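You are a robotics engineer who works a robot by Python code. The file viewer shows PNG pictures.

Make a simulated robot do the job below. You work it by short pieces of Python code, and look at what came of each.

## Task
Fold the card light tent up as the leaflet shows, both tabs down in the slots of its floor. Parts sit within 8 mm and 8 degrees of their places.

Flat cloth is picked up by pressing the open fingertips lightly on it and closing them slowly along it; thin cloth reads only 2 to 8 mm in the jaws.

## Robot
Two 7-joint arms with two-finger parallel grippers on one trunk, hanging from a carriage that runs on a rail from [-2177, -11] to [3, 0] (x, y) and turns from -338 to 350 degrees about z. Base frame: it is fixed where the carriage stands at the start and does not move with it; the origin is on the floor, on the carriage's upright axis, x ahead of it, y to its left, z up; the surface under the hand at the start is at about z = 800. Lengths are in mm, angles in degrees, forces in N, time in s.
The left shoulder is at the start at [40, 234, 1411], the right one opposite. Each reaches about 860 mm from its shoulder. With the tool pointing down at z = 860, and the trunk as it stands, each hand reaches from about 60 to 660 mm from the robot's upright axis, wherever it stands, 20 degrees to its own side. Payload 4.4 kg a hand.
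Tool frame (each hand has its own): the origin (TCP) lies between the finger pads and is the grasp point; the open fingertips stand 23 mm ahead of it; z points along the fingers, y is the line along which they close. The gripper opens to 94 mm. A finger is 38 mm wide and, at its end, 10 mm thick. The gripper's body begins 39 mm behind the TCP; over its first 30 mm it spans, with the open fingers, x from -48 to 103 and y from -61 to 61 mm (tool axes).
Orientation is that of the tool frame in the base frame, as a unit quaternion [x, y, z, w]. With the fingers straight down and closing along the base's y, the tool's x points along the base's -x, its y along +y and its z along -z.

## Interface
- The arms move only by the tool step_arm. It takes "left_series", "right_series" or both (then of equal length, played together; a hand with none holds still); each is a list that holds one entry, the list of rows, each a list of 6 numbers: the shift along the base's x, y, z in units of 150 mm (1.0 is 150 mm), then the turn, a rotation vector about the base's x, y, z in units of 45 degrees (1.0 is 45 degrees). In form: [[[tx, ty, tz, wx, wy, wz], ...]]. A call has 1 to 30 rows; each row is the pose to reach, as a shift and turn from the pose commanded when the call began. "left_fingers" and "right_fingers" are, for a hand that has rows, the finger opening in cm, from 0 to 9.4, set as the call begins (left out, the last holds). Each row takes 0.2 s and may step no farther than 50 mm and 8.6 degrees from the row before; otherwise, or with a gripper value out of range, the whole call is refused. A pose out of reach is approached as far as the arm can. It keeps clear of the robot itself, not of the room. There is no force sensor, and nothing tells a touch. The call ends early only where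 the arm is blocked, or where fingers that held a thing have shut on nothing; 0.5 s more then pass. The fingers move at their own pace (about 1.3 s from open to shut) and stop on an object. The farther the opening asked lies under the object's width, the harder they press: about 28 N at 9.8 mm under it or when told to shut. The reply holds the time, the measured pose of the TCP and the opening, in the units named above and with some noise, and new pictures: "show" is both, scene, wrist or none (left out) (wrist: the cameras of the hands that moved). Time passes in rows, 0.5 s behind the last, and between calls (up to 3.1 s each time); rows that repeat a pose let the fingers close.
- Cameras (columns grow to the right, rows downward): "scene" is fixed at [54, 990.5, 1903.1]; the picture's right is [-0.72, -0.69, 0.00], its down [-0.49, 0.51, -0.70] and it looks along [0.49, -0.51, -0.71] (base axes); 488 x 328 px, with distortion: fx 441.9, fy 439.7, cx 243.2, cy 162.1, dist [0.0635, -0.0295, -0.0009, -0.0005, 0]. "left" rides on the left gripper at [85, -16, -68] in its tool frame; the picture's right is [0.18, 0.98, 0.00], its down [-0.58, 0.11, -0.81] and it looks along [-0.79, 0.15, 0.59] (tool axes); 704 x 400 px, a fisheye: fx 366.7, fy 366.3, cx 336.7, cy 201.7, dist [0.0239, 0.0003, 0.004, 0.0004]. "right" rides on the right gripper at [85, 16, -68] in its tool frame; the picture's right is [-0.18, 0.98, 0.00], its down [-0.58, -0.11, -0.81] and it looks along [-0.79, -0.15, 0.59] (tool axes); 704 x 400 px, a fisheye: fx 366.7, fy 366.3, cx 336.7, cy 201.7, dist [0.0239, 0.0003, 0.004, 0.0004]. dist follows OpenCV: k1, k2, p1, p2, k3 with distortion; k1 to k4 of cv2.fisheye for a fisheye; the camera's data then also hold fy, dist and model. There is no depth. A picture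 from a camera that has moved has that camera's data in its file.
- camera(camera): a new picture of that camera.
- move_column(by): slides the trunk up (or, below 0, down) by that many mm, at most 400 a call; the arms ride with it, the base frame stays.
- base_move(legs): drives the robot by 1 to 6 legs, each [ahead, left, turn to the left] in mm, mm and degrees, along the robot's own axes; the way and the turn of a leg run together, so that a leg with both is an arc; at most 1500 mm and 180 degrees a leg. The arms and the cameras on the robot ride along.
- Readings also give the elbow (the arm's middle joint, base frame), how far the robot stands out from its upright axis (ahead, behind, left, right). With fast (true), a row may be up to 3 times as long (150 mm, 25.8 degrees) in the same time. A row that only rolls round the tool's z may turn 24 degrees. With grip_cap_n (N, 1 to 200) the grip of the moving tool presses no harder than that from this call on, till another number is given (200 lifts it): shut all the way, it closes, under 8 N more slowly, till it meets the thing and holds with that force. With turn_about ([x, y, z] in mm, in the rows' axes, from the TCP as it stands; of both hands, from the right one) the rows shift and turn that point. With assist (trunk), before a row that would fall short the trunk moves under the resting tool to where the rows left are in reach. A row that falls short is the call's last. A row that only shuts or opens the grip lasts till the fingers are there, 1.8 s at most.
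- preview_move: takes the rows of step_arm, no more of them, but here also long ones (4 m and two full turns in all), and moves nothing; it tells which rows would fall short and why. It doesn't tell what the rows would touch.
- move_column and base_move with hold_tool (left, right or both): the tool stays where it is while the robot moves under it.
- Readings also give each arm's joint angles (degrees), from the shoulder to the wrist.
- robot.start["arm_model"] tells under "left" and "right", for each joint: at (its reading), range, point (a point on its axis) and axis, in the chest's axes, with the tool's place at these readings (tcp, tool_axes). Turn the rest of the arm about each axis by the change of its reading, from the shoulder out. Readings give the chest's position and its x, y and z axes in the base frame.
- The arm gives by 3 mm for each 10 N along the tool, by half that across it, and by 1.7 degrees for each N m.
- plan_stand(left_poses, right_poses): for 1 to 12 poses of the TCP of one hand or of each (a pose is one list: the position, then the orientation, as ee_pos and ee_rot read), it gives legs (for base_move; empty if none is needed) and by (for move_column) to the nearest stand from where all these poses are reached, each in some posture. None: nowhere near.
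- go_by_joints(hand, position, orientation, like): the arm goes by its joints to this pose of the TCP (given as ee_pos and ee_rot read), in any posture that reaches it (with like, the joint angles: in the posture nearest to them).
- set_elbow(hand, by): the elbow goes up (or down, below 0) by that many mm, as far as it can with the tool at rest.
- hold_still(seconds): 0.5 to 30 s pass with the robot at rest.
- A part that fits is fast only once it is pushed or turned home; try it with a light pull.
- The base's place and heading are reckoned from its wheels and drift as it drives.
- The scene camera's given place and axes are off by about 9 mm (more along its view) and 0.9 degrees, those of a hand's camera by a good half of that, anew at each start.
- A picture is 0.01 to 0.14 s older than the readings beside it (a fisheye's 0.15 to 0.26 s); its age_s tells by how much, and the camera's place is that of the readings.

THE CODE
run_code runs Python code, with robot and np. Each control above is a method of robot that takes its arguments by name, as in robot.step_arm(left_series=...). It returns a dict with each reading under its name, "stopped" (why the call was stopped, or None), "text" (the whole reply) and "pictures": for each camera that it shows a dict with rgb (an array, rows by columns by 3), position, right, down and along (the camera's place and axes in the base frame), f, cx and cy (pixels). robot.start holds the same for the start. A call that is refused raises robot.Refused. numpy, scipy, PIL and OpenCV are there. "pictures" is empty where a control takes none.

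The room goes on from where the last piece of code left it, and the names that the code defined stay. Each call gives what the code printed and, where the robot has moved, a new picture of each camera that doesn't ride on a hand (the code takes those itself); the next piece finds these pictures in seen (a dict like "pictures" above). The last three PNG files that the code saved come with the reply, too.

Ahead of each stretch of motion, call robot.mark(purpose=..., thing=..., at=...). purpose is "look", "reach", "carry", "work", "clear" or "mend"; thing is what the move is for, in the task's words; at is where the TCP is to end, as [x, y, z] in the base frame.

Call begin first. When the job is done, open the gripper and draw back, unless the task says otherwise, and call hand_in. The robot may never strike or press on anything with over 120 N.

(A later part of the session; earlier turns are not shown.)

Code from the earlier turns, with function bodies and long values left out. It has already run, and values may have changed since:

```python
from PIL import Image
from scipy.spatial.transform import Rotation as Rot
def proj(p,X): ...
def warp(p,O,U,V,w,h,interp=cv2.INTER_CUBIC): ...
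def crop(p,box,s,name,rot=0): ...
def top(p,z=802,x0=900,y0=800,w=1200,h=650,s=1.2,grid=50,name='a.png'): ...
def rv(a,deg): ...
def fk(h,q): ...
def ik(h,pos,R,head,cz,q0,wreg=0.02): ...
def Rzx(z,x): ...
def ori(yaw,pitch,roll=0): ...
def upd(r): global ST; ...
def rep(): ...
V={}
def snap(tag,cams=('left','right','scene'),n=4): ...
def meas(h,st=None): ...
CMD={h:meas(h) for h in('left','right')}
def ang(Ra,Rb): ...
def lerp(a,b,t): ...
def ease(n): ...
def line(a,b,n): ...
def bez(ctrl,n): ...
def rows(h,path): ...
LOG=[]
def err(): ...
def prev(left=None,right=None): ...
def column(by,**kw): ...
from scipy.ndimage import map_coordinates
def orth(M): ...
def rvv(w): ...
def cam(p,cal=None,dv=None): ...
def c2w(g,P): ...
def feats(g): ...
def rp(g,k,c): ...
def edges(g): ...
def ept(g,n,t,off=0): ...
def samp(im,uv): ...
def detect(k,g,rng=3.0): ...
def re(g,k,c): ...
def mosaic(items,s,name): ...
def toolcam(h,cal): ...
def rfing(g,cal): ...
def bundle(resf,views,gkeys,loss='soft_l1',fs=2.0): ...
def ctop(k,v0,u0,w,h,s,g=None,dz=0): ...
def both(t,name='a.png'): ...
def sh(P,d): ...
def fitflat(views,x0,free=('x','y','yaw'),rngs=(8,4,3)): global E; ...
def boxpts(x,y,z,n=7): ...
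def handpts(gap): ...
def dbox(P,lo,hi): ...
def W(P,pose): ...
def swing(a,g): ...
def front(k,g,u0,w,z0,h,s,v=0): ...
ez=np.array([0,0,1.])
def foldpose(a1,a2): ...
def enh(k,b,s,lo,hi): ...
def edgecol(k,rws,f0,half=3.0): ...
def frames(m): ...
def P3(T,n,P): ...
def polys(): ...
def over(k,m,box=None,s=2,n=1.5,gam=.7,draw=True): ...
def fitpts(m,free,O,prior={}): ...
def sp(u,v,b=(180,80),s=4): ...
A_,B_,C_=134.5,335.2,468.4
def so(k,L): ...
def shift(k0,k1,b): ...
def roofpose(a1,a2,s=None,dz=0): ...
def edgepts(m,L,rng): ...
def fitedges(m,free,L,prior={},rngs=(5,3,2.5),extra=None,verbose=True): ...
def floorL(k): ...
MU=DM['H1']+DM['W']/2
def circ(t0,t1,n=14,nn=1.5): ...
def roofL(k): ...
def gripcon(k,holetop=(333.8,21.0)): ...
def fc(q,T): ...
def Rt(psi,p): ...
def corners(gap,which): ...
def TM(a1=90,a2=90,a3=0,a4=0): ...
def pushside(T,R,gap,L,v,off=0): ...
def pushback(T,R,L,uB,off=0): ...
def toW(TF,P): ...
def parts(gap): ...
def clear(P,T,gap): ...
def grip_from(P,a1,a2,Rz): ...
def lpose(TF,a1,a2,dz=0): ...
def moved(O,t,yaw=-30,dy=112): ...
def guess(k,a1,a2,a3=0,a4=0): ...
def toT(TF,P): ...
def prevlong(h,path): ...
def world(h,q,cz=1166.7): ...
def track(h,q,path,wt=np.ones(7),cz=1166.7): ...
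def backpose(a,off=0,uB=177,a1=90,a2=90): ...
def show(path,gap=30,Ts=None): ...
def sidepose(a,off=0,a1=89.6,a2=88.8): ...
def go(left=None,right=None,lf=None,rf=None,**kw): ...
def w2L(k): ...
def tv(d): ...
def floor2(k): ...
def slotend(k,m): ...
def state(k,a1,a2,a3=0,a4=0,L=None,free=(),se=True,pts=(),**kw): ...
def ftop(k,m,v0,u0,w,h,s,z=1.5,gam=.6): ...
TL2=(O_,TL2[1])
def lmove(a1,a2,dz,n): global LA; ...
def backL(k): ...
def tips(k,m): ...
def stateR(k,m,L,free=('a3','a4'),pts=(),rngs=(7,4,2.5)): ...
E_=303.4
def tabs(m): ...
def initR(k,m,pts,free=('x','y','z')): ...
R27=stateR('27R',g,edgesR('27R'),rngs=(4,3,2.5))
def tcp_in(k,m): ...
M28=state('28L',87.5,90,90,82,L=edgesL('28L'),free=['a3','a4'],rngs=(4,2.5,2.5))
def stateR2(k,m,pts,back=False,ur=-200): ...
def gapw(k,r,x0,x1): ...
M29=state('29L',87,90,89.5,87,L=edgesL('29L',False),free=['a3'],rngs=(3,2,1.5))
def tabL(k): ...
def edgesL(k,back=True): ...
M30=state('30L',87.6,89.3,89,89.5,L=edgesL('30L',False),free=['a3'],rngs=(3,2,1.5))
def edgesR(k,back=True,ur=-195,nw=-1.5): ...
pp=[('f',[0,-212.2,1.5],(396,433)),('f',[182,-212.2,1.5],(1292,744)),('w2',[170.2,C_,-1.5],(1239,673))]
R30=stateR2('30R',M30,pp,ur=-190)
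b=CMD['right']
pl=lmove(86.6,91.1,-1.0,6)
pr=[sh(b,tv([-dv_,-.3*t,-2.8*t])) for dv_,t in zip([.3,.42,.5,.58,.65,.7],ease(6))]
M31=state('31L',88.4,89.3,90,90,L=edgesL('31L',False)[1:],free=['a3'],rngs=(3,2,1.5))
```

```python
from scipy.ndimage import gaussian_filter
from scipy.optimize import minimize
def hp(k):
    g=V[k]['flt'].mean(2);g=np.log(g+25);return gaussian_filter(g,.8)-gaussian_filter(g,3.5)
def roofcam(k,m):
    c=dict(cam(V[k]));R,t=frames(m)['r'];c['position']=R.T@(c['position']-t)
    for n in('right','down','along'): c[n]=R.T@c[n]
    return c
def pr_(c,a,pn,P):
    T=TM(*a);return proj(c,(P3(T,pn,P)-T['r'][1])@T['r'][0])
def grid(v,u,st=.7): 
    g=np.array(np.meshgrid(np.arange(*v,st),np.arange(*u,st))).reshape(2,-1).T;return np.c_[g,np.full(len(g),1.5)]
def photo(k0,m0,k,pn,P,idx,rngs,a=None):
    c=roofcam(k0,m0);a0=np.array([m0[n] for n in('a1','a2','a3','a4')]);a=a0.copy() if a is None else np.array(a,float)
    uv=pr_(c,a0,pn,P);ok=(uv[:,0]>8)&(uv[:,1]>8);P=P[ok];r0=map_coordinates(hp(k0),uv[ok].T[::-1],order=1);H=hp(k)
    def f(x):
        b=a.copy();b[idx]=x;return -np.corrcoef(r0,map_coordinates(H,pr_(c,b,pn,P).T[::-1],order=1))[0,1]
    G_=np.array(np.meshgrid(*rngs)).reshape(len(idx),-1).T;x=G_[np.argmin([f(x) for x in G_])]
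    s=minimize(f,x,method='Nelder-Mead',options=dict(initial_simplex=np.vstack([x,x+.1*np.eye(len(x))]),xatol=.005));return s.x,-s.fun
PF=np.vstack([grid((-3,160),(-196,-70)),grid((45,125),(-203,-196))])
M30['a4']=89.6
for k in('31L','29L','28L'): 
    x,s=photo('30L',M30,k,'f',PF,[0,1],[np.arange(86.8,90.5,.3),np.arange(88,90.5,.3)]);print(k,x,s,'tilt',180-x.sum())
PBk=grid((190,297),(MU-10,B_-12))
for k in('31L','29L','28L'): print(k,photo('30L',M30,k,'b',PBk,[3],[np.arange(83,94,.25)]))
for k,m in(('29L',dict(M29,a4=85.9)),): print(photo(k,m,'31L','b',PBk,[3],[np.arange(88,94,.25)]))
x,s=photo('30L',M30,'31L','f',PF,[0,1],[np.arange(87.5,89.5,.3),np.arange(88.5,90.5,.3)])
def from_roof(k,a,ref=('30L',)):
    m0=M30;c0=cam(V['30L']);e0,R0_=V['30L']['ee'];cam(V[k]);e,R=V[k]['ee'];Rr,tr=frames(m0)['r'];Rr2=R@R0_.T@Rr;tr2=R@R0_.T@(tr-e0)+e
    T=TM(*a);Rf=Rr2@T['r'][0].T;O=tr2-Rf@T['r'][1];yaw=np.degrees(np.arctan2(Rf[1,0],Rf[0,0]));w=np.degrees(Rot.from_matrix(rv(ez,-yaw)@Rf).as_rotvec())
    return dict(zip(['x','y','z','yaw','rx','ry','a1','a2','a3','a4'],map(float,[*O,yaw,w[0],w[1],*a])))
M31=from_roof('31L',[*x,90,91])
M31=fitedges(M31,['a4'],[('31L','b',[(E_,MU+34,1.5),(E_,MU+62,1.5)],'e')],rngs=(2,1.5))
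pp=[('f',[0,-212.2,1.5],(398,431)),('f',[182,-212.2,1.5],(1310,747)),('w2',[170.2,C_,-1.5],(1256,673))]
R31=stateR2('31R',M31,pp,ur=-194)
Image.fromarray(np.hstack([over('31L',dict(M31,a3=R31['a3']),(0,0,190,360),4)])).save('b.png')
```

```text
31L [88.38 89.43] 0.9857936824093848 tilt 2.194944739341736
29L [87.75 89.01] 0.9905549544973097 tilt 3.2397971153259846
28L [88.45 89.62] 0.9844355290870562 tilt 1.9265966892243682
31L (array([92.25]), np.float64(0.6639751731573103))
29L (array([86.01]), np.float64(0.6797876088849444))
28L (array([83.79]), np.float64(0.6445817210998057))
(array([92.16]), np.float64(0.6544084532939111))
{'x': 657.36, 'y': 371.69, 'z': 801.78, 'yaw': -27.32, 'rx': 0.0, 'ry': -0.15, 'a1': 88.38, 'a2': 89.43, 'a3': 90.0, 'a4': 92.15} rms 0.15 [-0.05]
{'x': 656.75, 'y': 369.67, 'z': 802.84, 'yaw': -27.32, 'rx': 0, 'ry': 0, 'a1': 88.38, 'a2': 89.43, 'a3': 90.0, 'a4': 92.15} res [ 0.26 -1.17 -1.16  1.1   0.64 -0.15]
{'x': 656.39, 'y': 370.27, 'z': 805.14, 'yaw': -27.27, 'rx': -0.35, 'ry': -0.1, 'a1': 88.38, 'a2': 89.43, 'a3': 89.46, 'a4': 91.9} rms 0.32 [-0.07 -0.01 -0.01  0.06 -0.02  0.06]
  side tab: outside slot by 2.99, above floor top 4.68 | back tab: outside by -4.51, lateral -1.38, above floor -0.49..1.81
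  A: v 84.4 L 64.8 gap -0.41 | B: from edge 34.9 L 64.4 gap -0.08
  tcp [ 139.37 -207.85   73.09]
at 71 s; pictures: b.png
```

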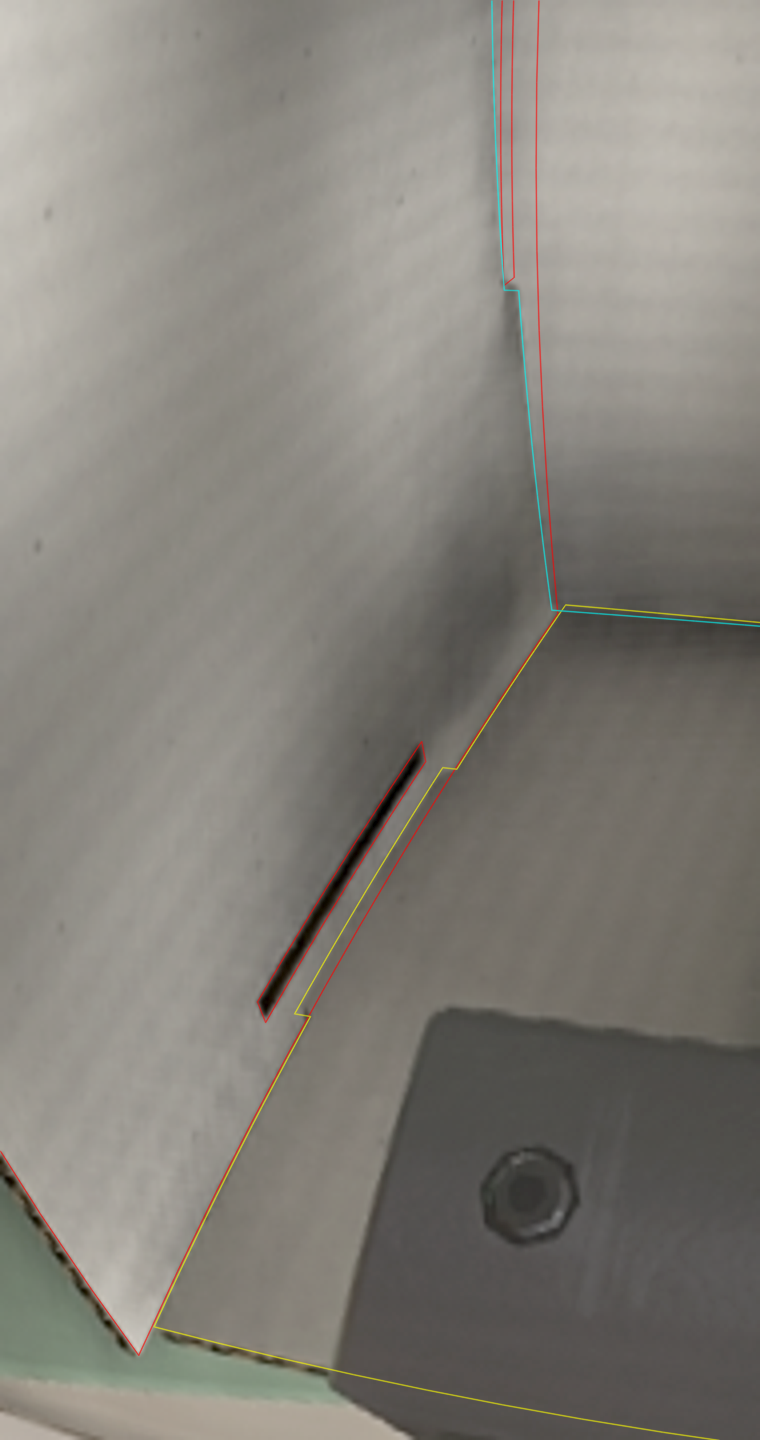

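```python
b=CMD['right'];go(right=line(b,sh(b,tv([2.2,0,-.5])),5));snap('32',n=6)
def full(t,a,Rprev,ur=-194):
    k=t+'L'
    x,s=photo('30L',M30,k,'f',PF if a[0]+a[1]<178.6 else PF[(PF[:,1]>-188)],[0,1],[np.arange(a[0]-1.2,a[0]+1.3,.3),np.arange(a[1]-1.2,a[1]+1.3,.3)])
    y,s2=photo('30L',M30,k,'b',PBk,[3],[np.arange(86,94,.25)]);print('L: a1,a2',x,round(s,2),'tilt %.2f'%(180-x.sum()),'a4',y,round(s2,2))
    m=from_roof(k,[*x,a[2],y[0]])
    kr=t+'R';cam(V[kr]);g=dict(Rprev[1],a1=m['a1'],a2=m['a2'],a4=m['a4'],a3=a[2])
    d=(V[kr]['ee'][0]-CMD['right'][0])-Rprev[2];g['x']+=d[0];g['y']+=d[1];g['z']+=d[2];e,R=V[kr]['ee']
    ex2=lambda q,T:np.array([(-(T['b'][0].T@(e+R@[19,46.85,23]-T['b'][1]))[2]-1.42)*10])
    mm=fitedges(g,['x','y','z','yaw','rx','ry','a3','a4'],edgesR(kr,False,ur),prior=dict(rx=.15,ry=.15,z=2),rngs=(8,5,3,2.5),extra=ex2);tips(kr,mm);print('  tcp',tcp_in(kr,mm))
    m['a3']=mm['a3'];tabs(m)
    Image.fromarray(over(kr,mm,(0,0,600,260),3,n=-1.5,gam=.5)).save('a.png')
    Image.fromarray(np.hstack([over(k,m,(0,0,190,360),4),over(k,m,(0,0,190,360),4,draw=False)])).save('b.png')
    return m,mm,V[kr]['ee'][0]-CMD['right'][0]
F31=(M31,R31,V['31R']['ee'][0]-LOG[-2][0]['right'][0])
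F32=full('32',[88.4,89.4,89.5],F31)
```

```text
left at [623.6 273.6 940.7] d [-0.3   1.17  0.62] dr [ 0.01 -0.2   0.51] gap 2.5 q [39.0, 34.4, -51.0, 94.4, -23.7, -22.0, -14.9] elb [178.1, 468.3, 927.9]
right at [685.4 122.9 878.8] d [-1.38  0.47 -1.05] dr [-0.33  0.25 -0.04] gap 93.7 q [82.9, 10.5, -119.5, 46.9, -1.3, 38.1, -93.8] elb [451.0, -200.0, 1104.7]
stopped None chest [-1.0, 0.4, 1165.4] t 72.4
L: a1,a2 [88.44 89.49] 0.99 tilt 2.07 a4 [91.78] 0.7
{'x': 655.63, 'y': 370.85, 'z': 804.54, 'yaw': -27.02, 'rx': -0.49, 'ry': -0.21, 'a1': 88.44, 'a2': 89.49, 'a3': 89.73, 'a4': 91.45} rms 0.19 [-0.08  0.04 -0.05  0.04  0.03 -0.12]
  A: v 84.8 L 65.5 gap -0.40 | B: from edge 34.9 L 65.1 gap -0.08
  tcp [ 139.72 -207.74   71.83]
  side tab: outside slot by 2.22, above floor top 4.20 | back tab: outside by -4.23, lateral -1.24, above floor -0.66..1.50
at 72 s; pictures: scene, a.png, b.png
```

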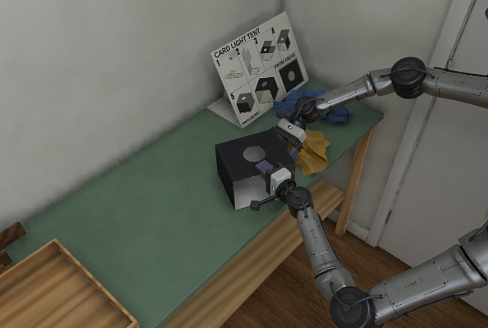

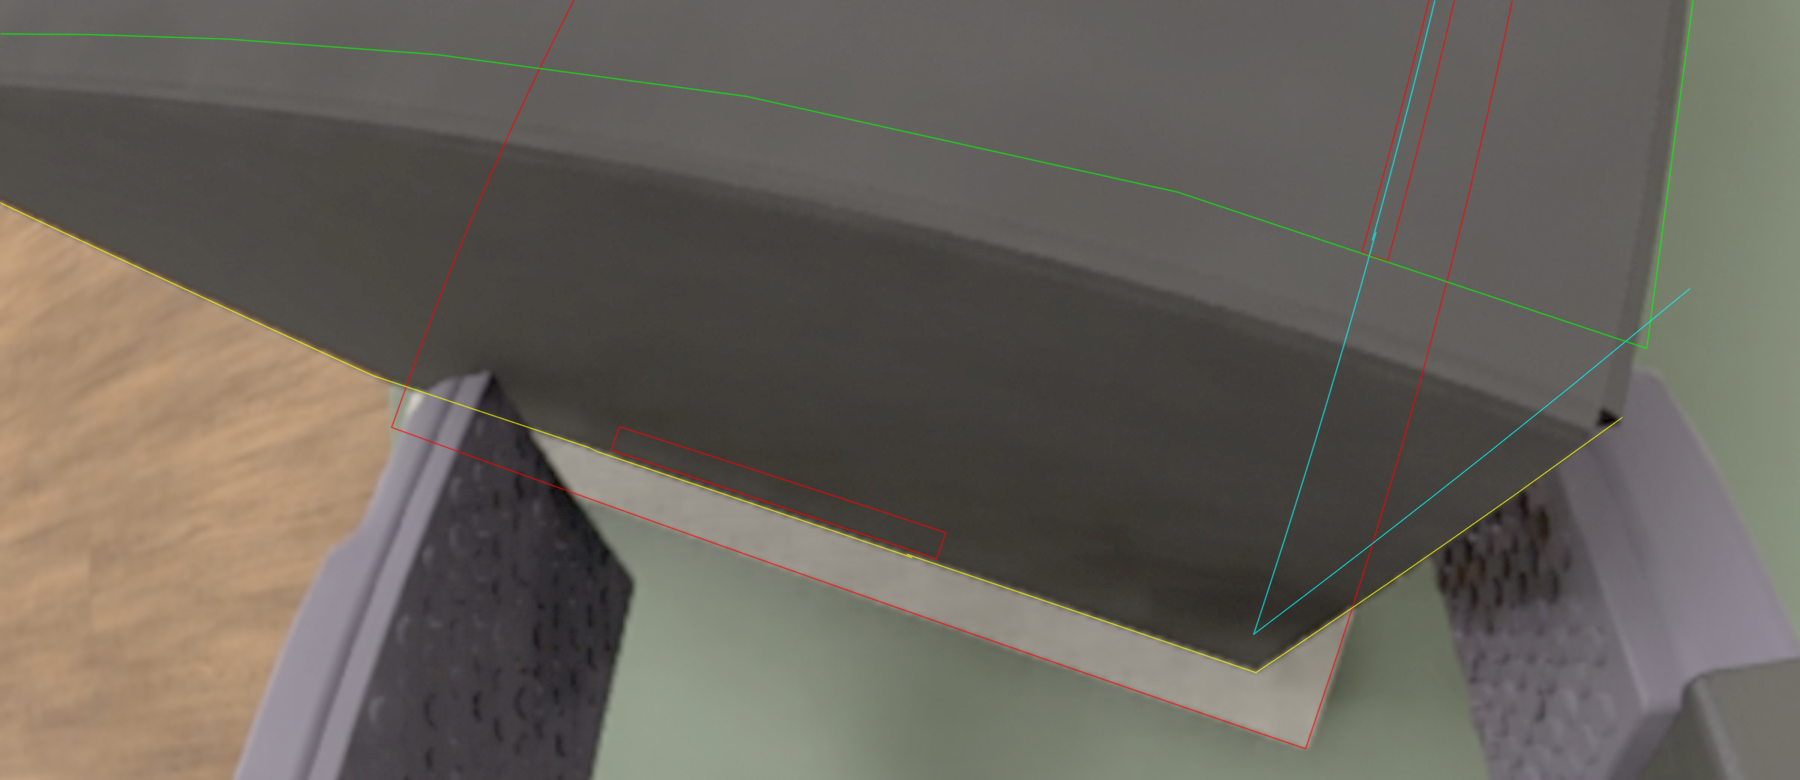

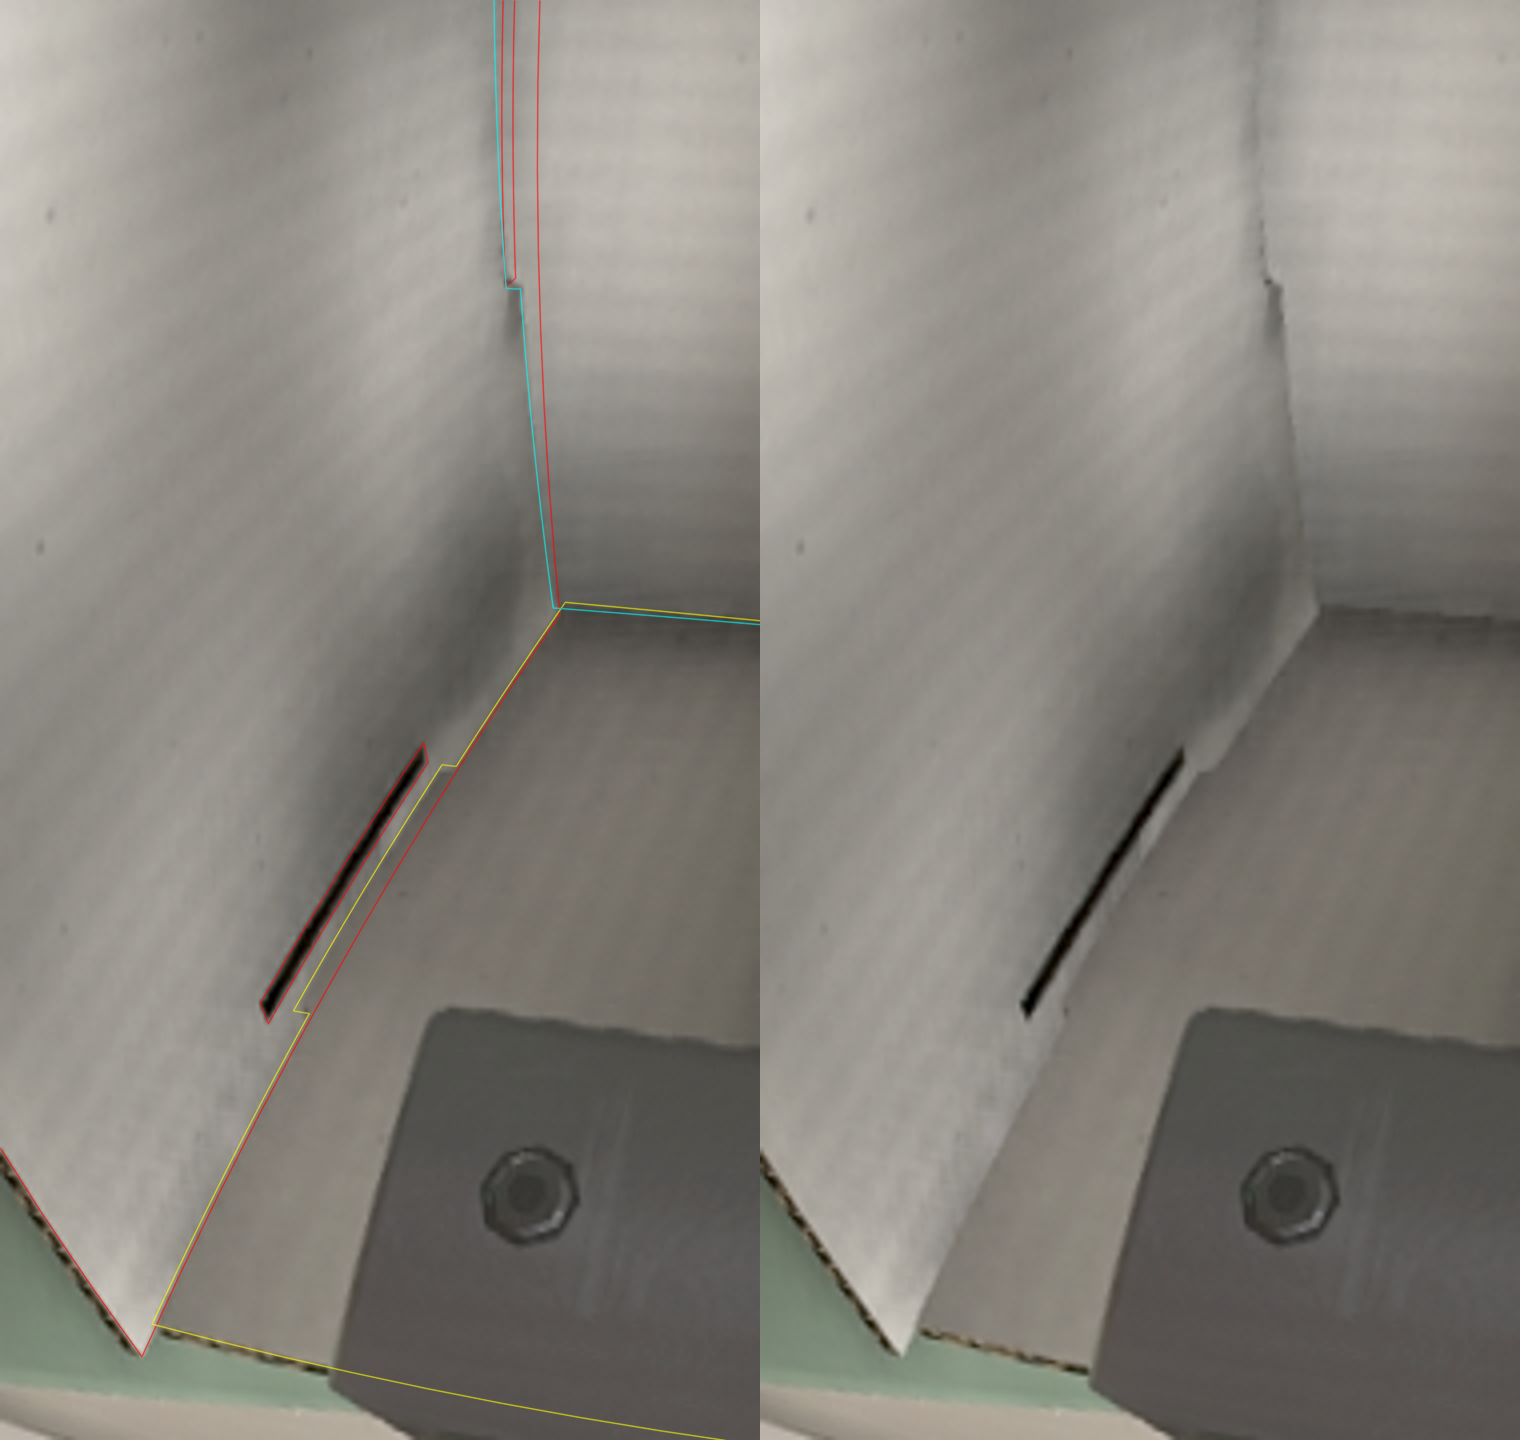

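```python
b=CMD['right'];go(right=line(b,sh(b,tv([2.0,0,-.5])),5));snap('33',n=6)
F33=full('33',[88.5,89.5,89.8],F32)
```

```text
left at [625.1 273.1 939.5] d [ 1.2   0.67 -0.58] dr [0.26 0.01 0.5 ] gap 2.5 q [39.2, 34.4, -51.2, 94.3, -23.5, -22.2, -15.0] elb [176.6, 465.9, 931.3]
right at [689.3 122.3 879.2] d [ 0.73  0.78 -0.15] dr [-0.19  0.17  0.1 ] gap 93.7 q [82.7, 10.3, -119.3, 45.8, -1.4, 39.0, -94.1] elb [450.9, -199.3, 1105.2]
stopped None chest [-1.0, 0.5, 1165.5] t 73.6
L: a1,a2 [88.47 89.45] 0.99 tilt 2.08 a4 [90.52] 0.7
{'x': 657.23, 'y': 370.05, 'z': 804.17, 'yaw': -27.06, 'rx': -0.43, 'ry': -0.09, 'a1': 88.47, 'a2': 89.45, 'a3': 89.98, 'a4': 90.0} rms 0.2 [-0.04 -0.13  0.02  0.03  0.08]
  A: v 86.6 L 64.4 gap -0.44 | B: from edge 35.5 L 63.7 gap -0.08
  tcp [ 141.51 -207.27   73.13]
  side tab: outside slot by 1.72, above floor top 4.24 | back tab: outside by -1.23, lateral -1.34, above floor -0.70..1.48
at 74 s; pictures: scene, a.png, b.png
```

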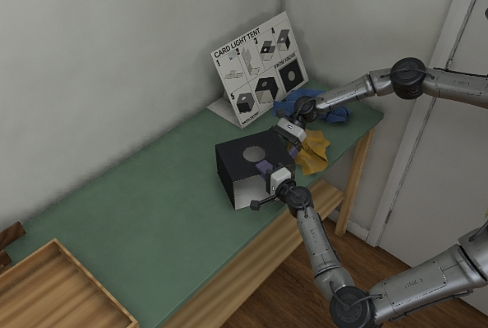

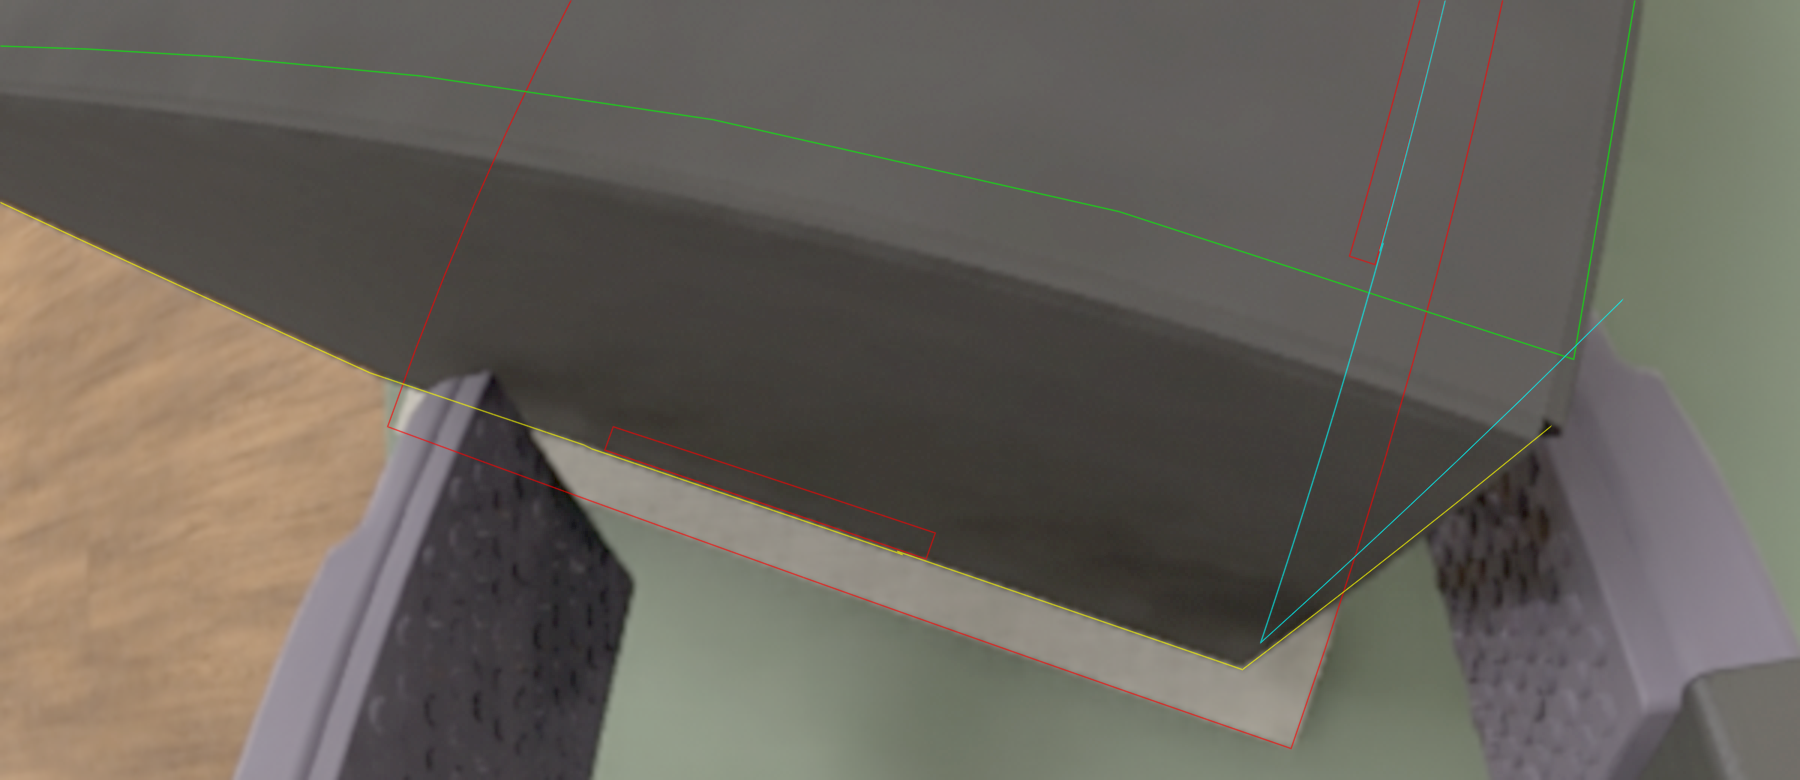

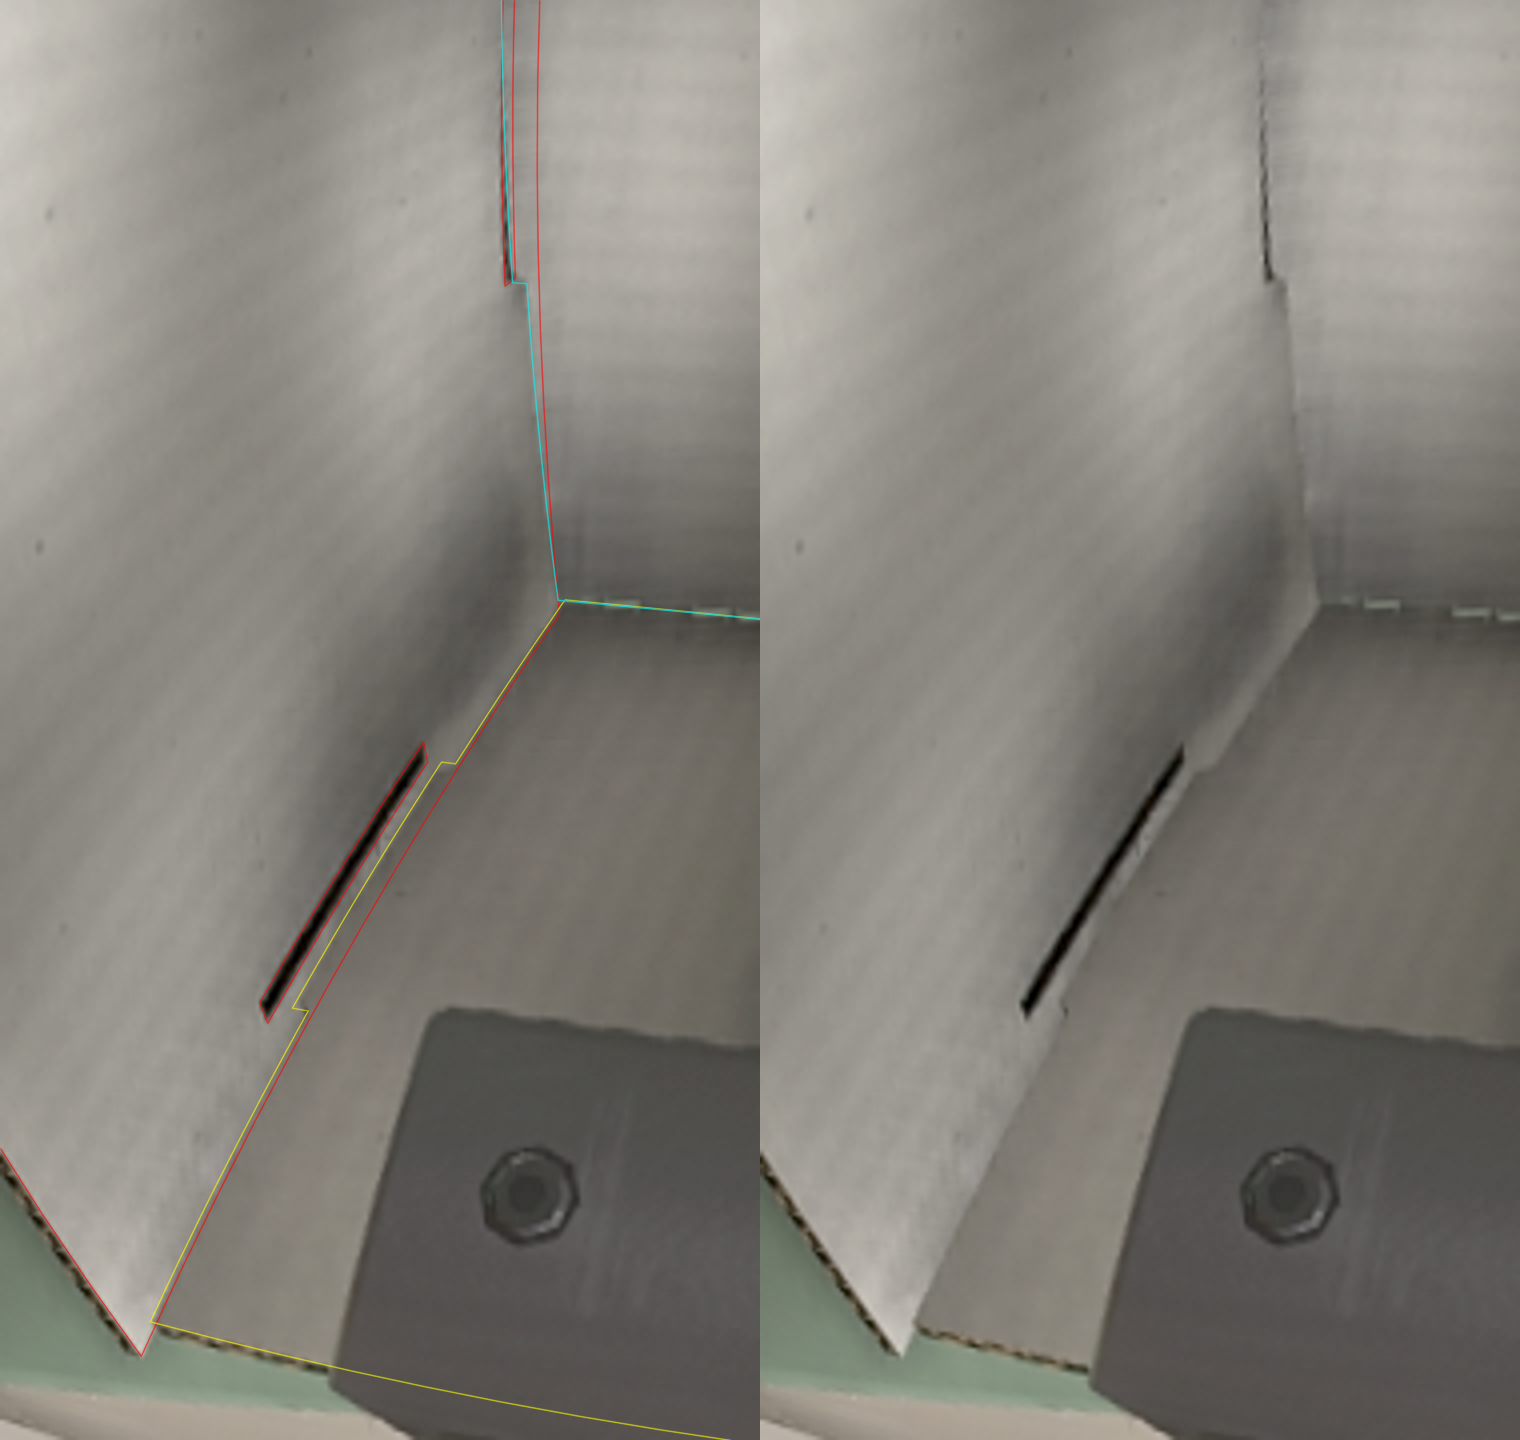

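```python
def sliver(k,m):
    c=cam(V[k]);T=frames(m);o=[]
    for u in np.arange(-86,-130,-6.):
        uv=proj(c,P3(T,'f',[169,u,1.5]))[0];r=int(round(uv[1]));x=int(round(uv[0]))
        if r<3: continue
        y=V[k]['flt'][r-3:r+4,x-4:x+6].mean((0,2));bg=np.linspace(y[:2].mean(),y[-2:].mean(),len(y));o.append((u,((bg-y)/(bg-25)).sum()))
    print(k,np.array(o).T)
for k,m in(('29L',M29),('31L',M31),('32L',F32[0]),('33L',F33[0])): sliver(k,m)
b=CMD['right'];go(right=line(b,sh(b,tv([.85,0,-.3])),3));snap('34',n=6)
F34=full('34',[88.5,89.5,90],F33);sliver('34L',F34[0])
```

```text
29L [[ -86.    -92.    -98.   -104.   -110.   -116.   -122.   -128.  ]
 [   2.64    2.31    2.09    2.1     2.09    1.9     1.93    2.15]]
31L [[ -86.    -92.    -98.   -104.   -110.   -116.   -122.   -128.  ]
 [   0.16   -0.28   -0.35    0.01   -0.3    -0.26   -0.16   -0.05]]
32L [[ -86.    -92.    -98.   -104.   -110.   -116.   -122.   -128.  ]
 [   0.45    0.12   -0.04    0.04    0.13    0.14   -0.02    0.05]]
33L [[ -86.    -92.    -98.   -104.   -110.   -116.   -122.   -128.  ]
 [   0.29    0.33    0.58    0.87    1.05    1.3     1.36    1.72]]
left at [625.1 273.1 939.5] d [ 1.2   0.67 -0.58] dr [0.26 0.01 0.5 ] gap 2.5 q [39.2, 34.4, -51.2, 94.3, -23.5, -22.2, -15.0] elb [176.6, 465.9, 931.3]
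right at [690.  122.4 878.1] d [ 0.68  1.27 -0.95] dr [-0.08  0.27  0.07] gap 93.7 q [82.6, 10.3, -119.2, 45.7, -1.4, 39.1, -94.1] elb [449.7, -196.1, 1100.3]
stopped None chest [-0.9, 0.5, 1165.4] t 74.3
L: a1,a2 [88.43 89.49] 0.99 tilt 2.09 a4 [90.55] 0.7
{'x': 656.8, 'y': 370.76, 'z': 803.52, 'yaw': -26.98, 'rx': -0.4, 'ry': -0.03, 'a1': 88.43, 'a2': 89.49, 'a3': 89.7, 'a4': 89.26} rms 0.15 [ 0.03 -0.07 -0.03  0.02  0.04]
  A: v 87.3 L 63.7 gap -0.43 | B: from edge 35.1 L 63.1 gap -0.08
  tcp [ 142.24 -207.56   73.79]
  side tab: outside slot by 2.30, above floor top 4.27 | back tab: outside by -1.31, lateral -1.25, above floor -0.69..1.49
34L [[ -86.    -92.    -98.   -104.   -110.   -116.   -122.   -128.  ]
 [   0.27    0.39    0.6     0.83    0.94    1.33    1.26    1.79]]
at 74 s; pictures: scene, a.png, b.png
```

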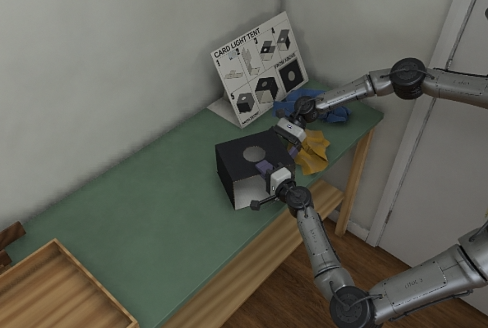

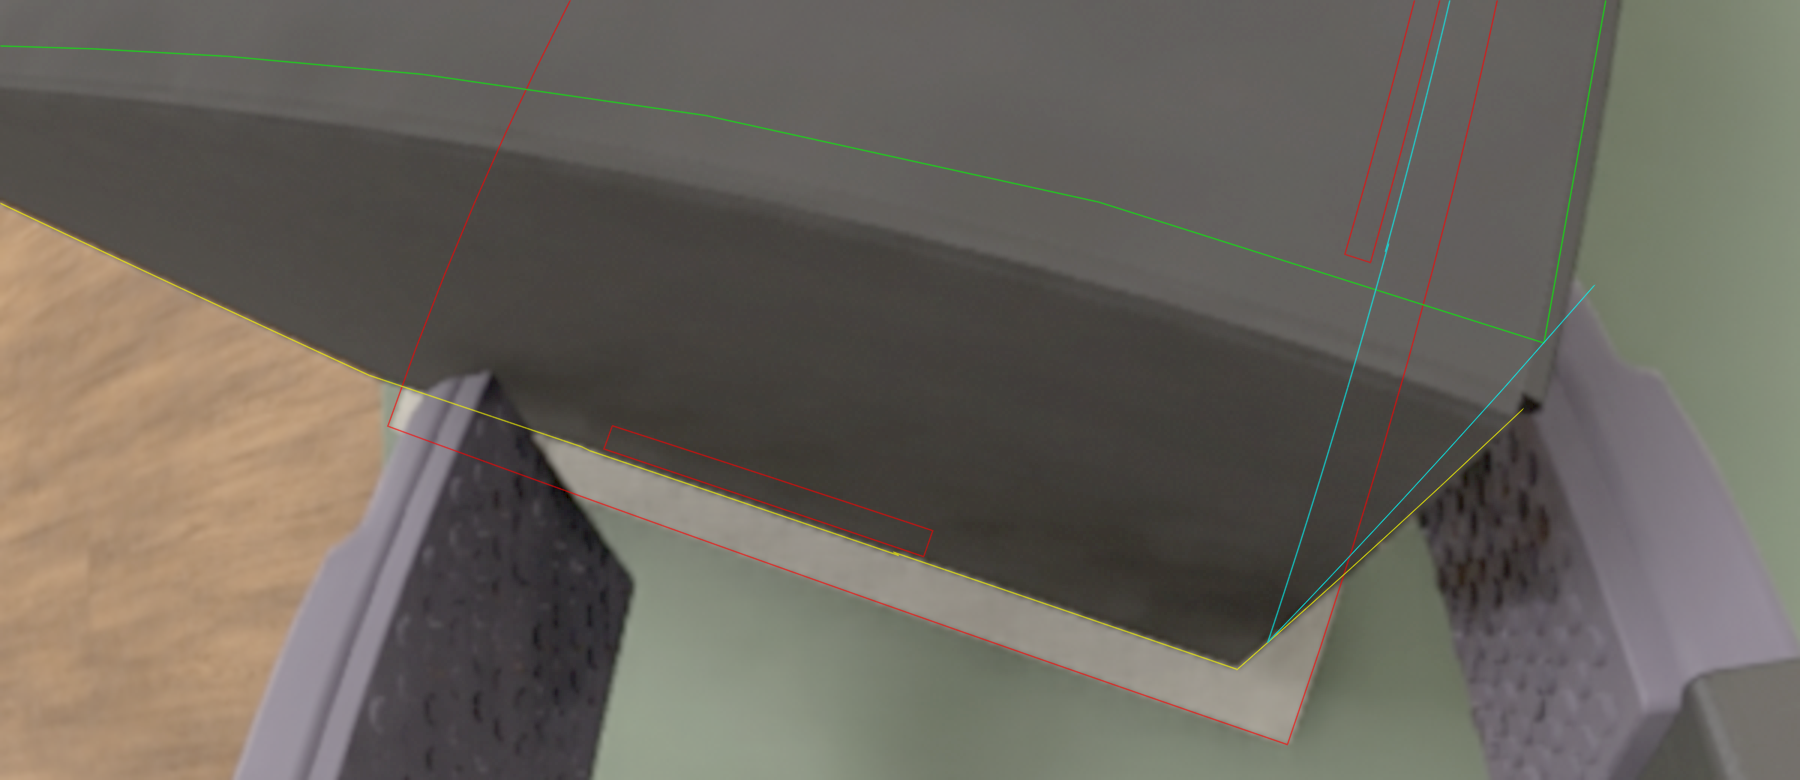

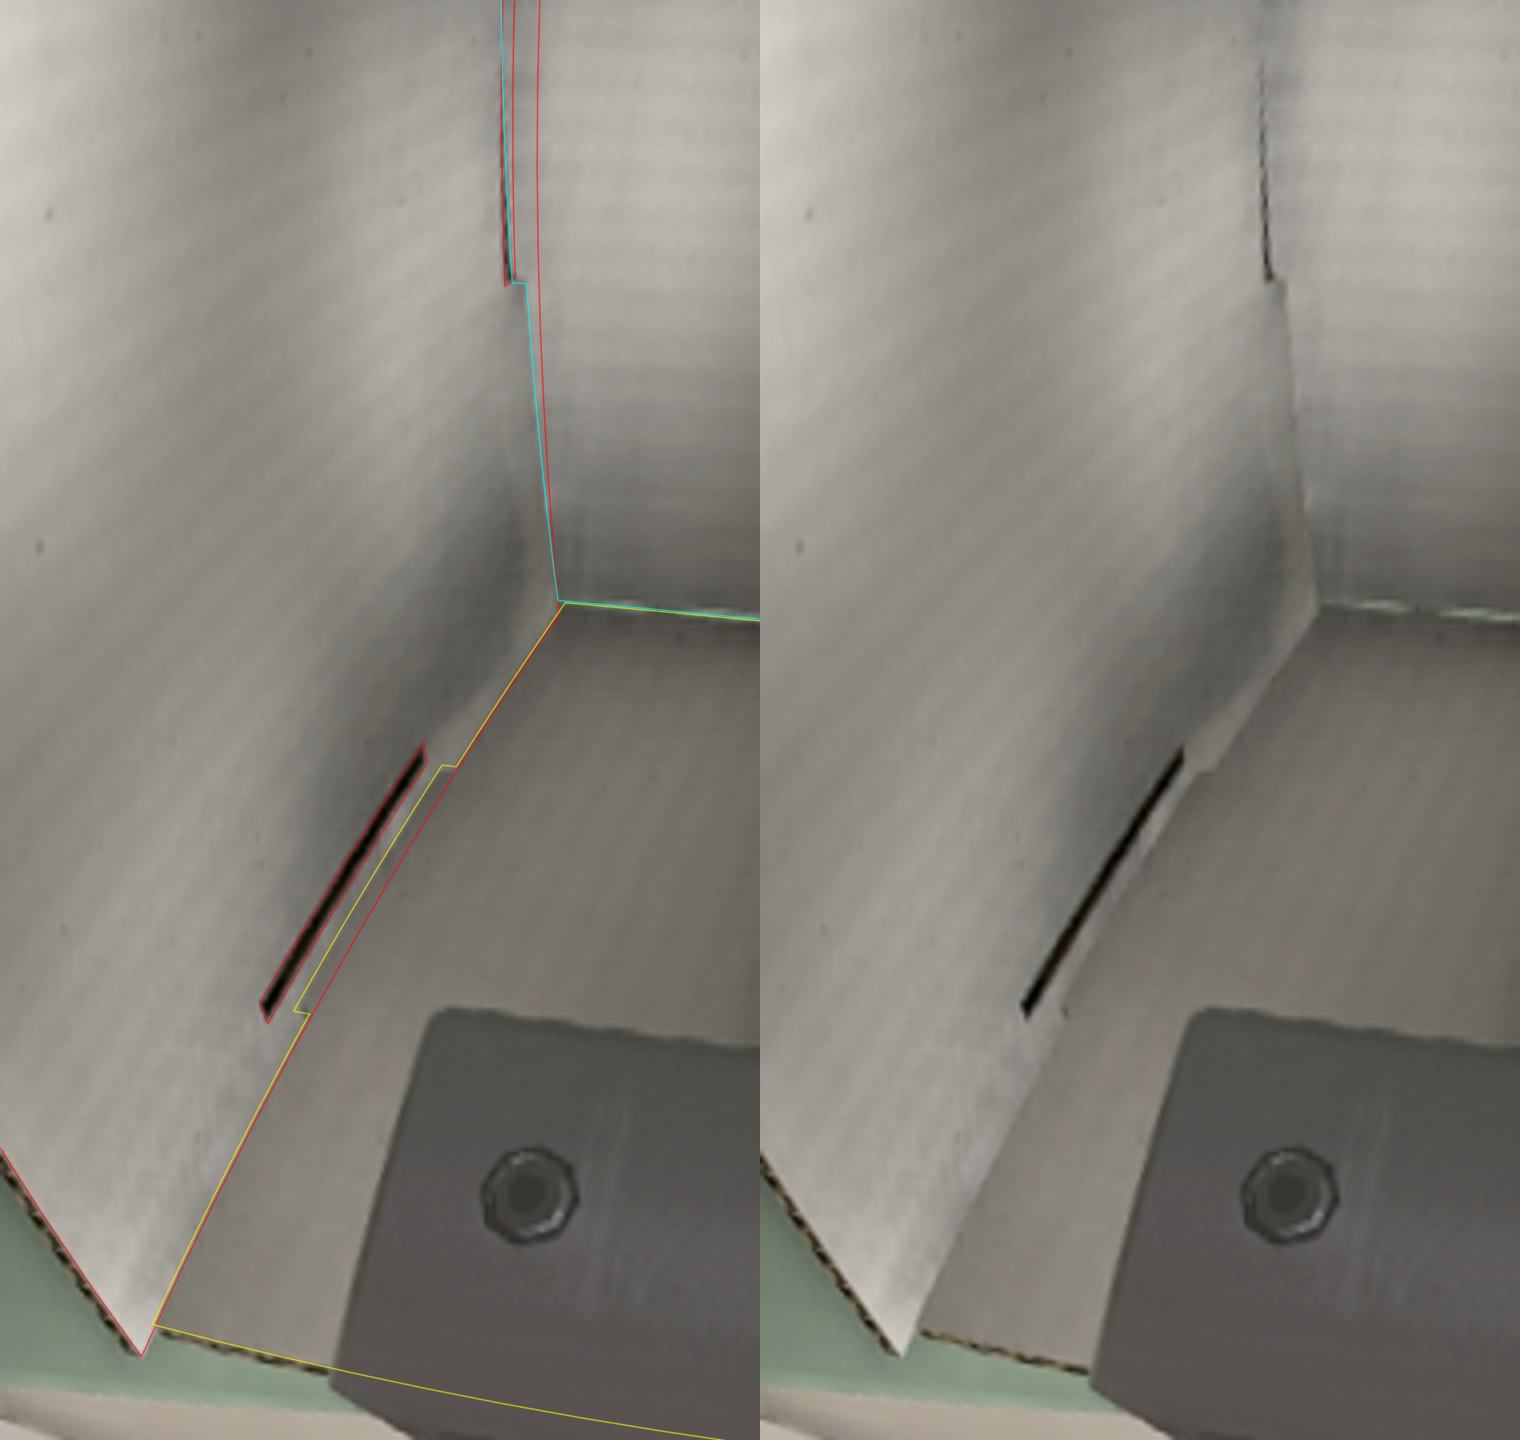

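```python
b=CMD['right'];pl=lmove(87.15,90.55,-1.0,3)+lmove(87.15,91.3,-1.0,4)
go(pl,[sh(b,tv([.05*i,0,0])) for i in(1,2,3)]+line(b,sh(b,tv([.8,0,-2.5])),4));snap('35',n=6)
F35=full('35',[89,89.5,90.3],F34);sliver('35L',F35[0])
```

```text
left at [625.  272.6 939.4] d [1.71 1.35 0.63] dr [-0.27  0.05  0.68] gap 2.5 q [39.0, 34.2, -51.0, 94.3, -23.9, -22.2, -15.1] elb [180.6, 464.4, 928.8]
right at [692.3 120.5 875.7] d [ 2.26 -0.27 -0.85] dr [-0.26  0.32 -0.  ] gap 93.7 q [82.1, 10.0, -119.0, 44.7, -1.5, 39.6, -94.3] elb [451.1, -195.3, 1098.4]
stopped None chest [-1.0, 0.6, 1165.5] t 76.0
L: a1,a2 [88.42 89.55] 0.98 tilt 2.03 a4 [90.7] 0.69
{'x': 657.21, 'y': 368.41, 'z': 803.61, 'yaw': -26.92, 'rx': -0.4, 'ry': -0.02, 'a1': 88.42, 'a2': 89.55, 'a3': 90.66, 'a4': 88.85} rms 0.36 [ 0.01  0.01 -0.04  0.06 -0.01]
  A: v 87.7 L 65.8 gap -0.43 | B: from edge 36.1 L 65.3 gap -0.08
  tcp [ 142.66 -206.55   71.51]
  side tab: outside slot by -0.14, above floor top 3.98 | back tab: outside by -1.66, lateral -1.10, above floor -0.77..1.35
35L [[ -86.    -92.    -98.   -104.   -110.   -116.   -122.   -128.  ]
 [   0.31    0.38    0.52    0.9     0.95    1.25    1.35    1.72]]
at 76 s; pictures: scene, a.png, b.png
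```

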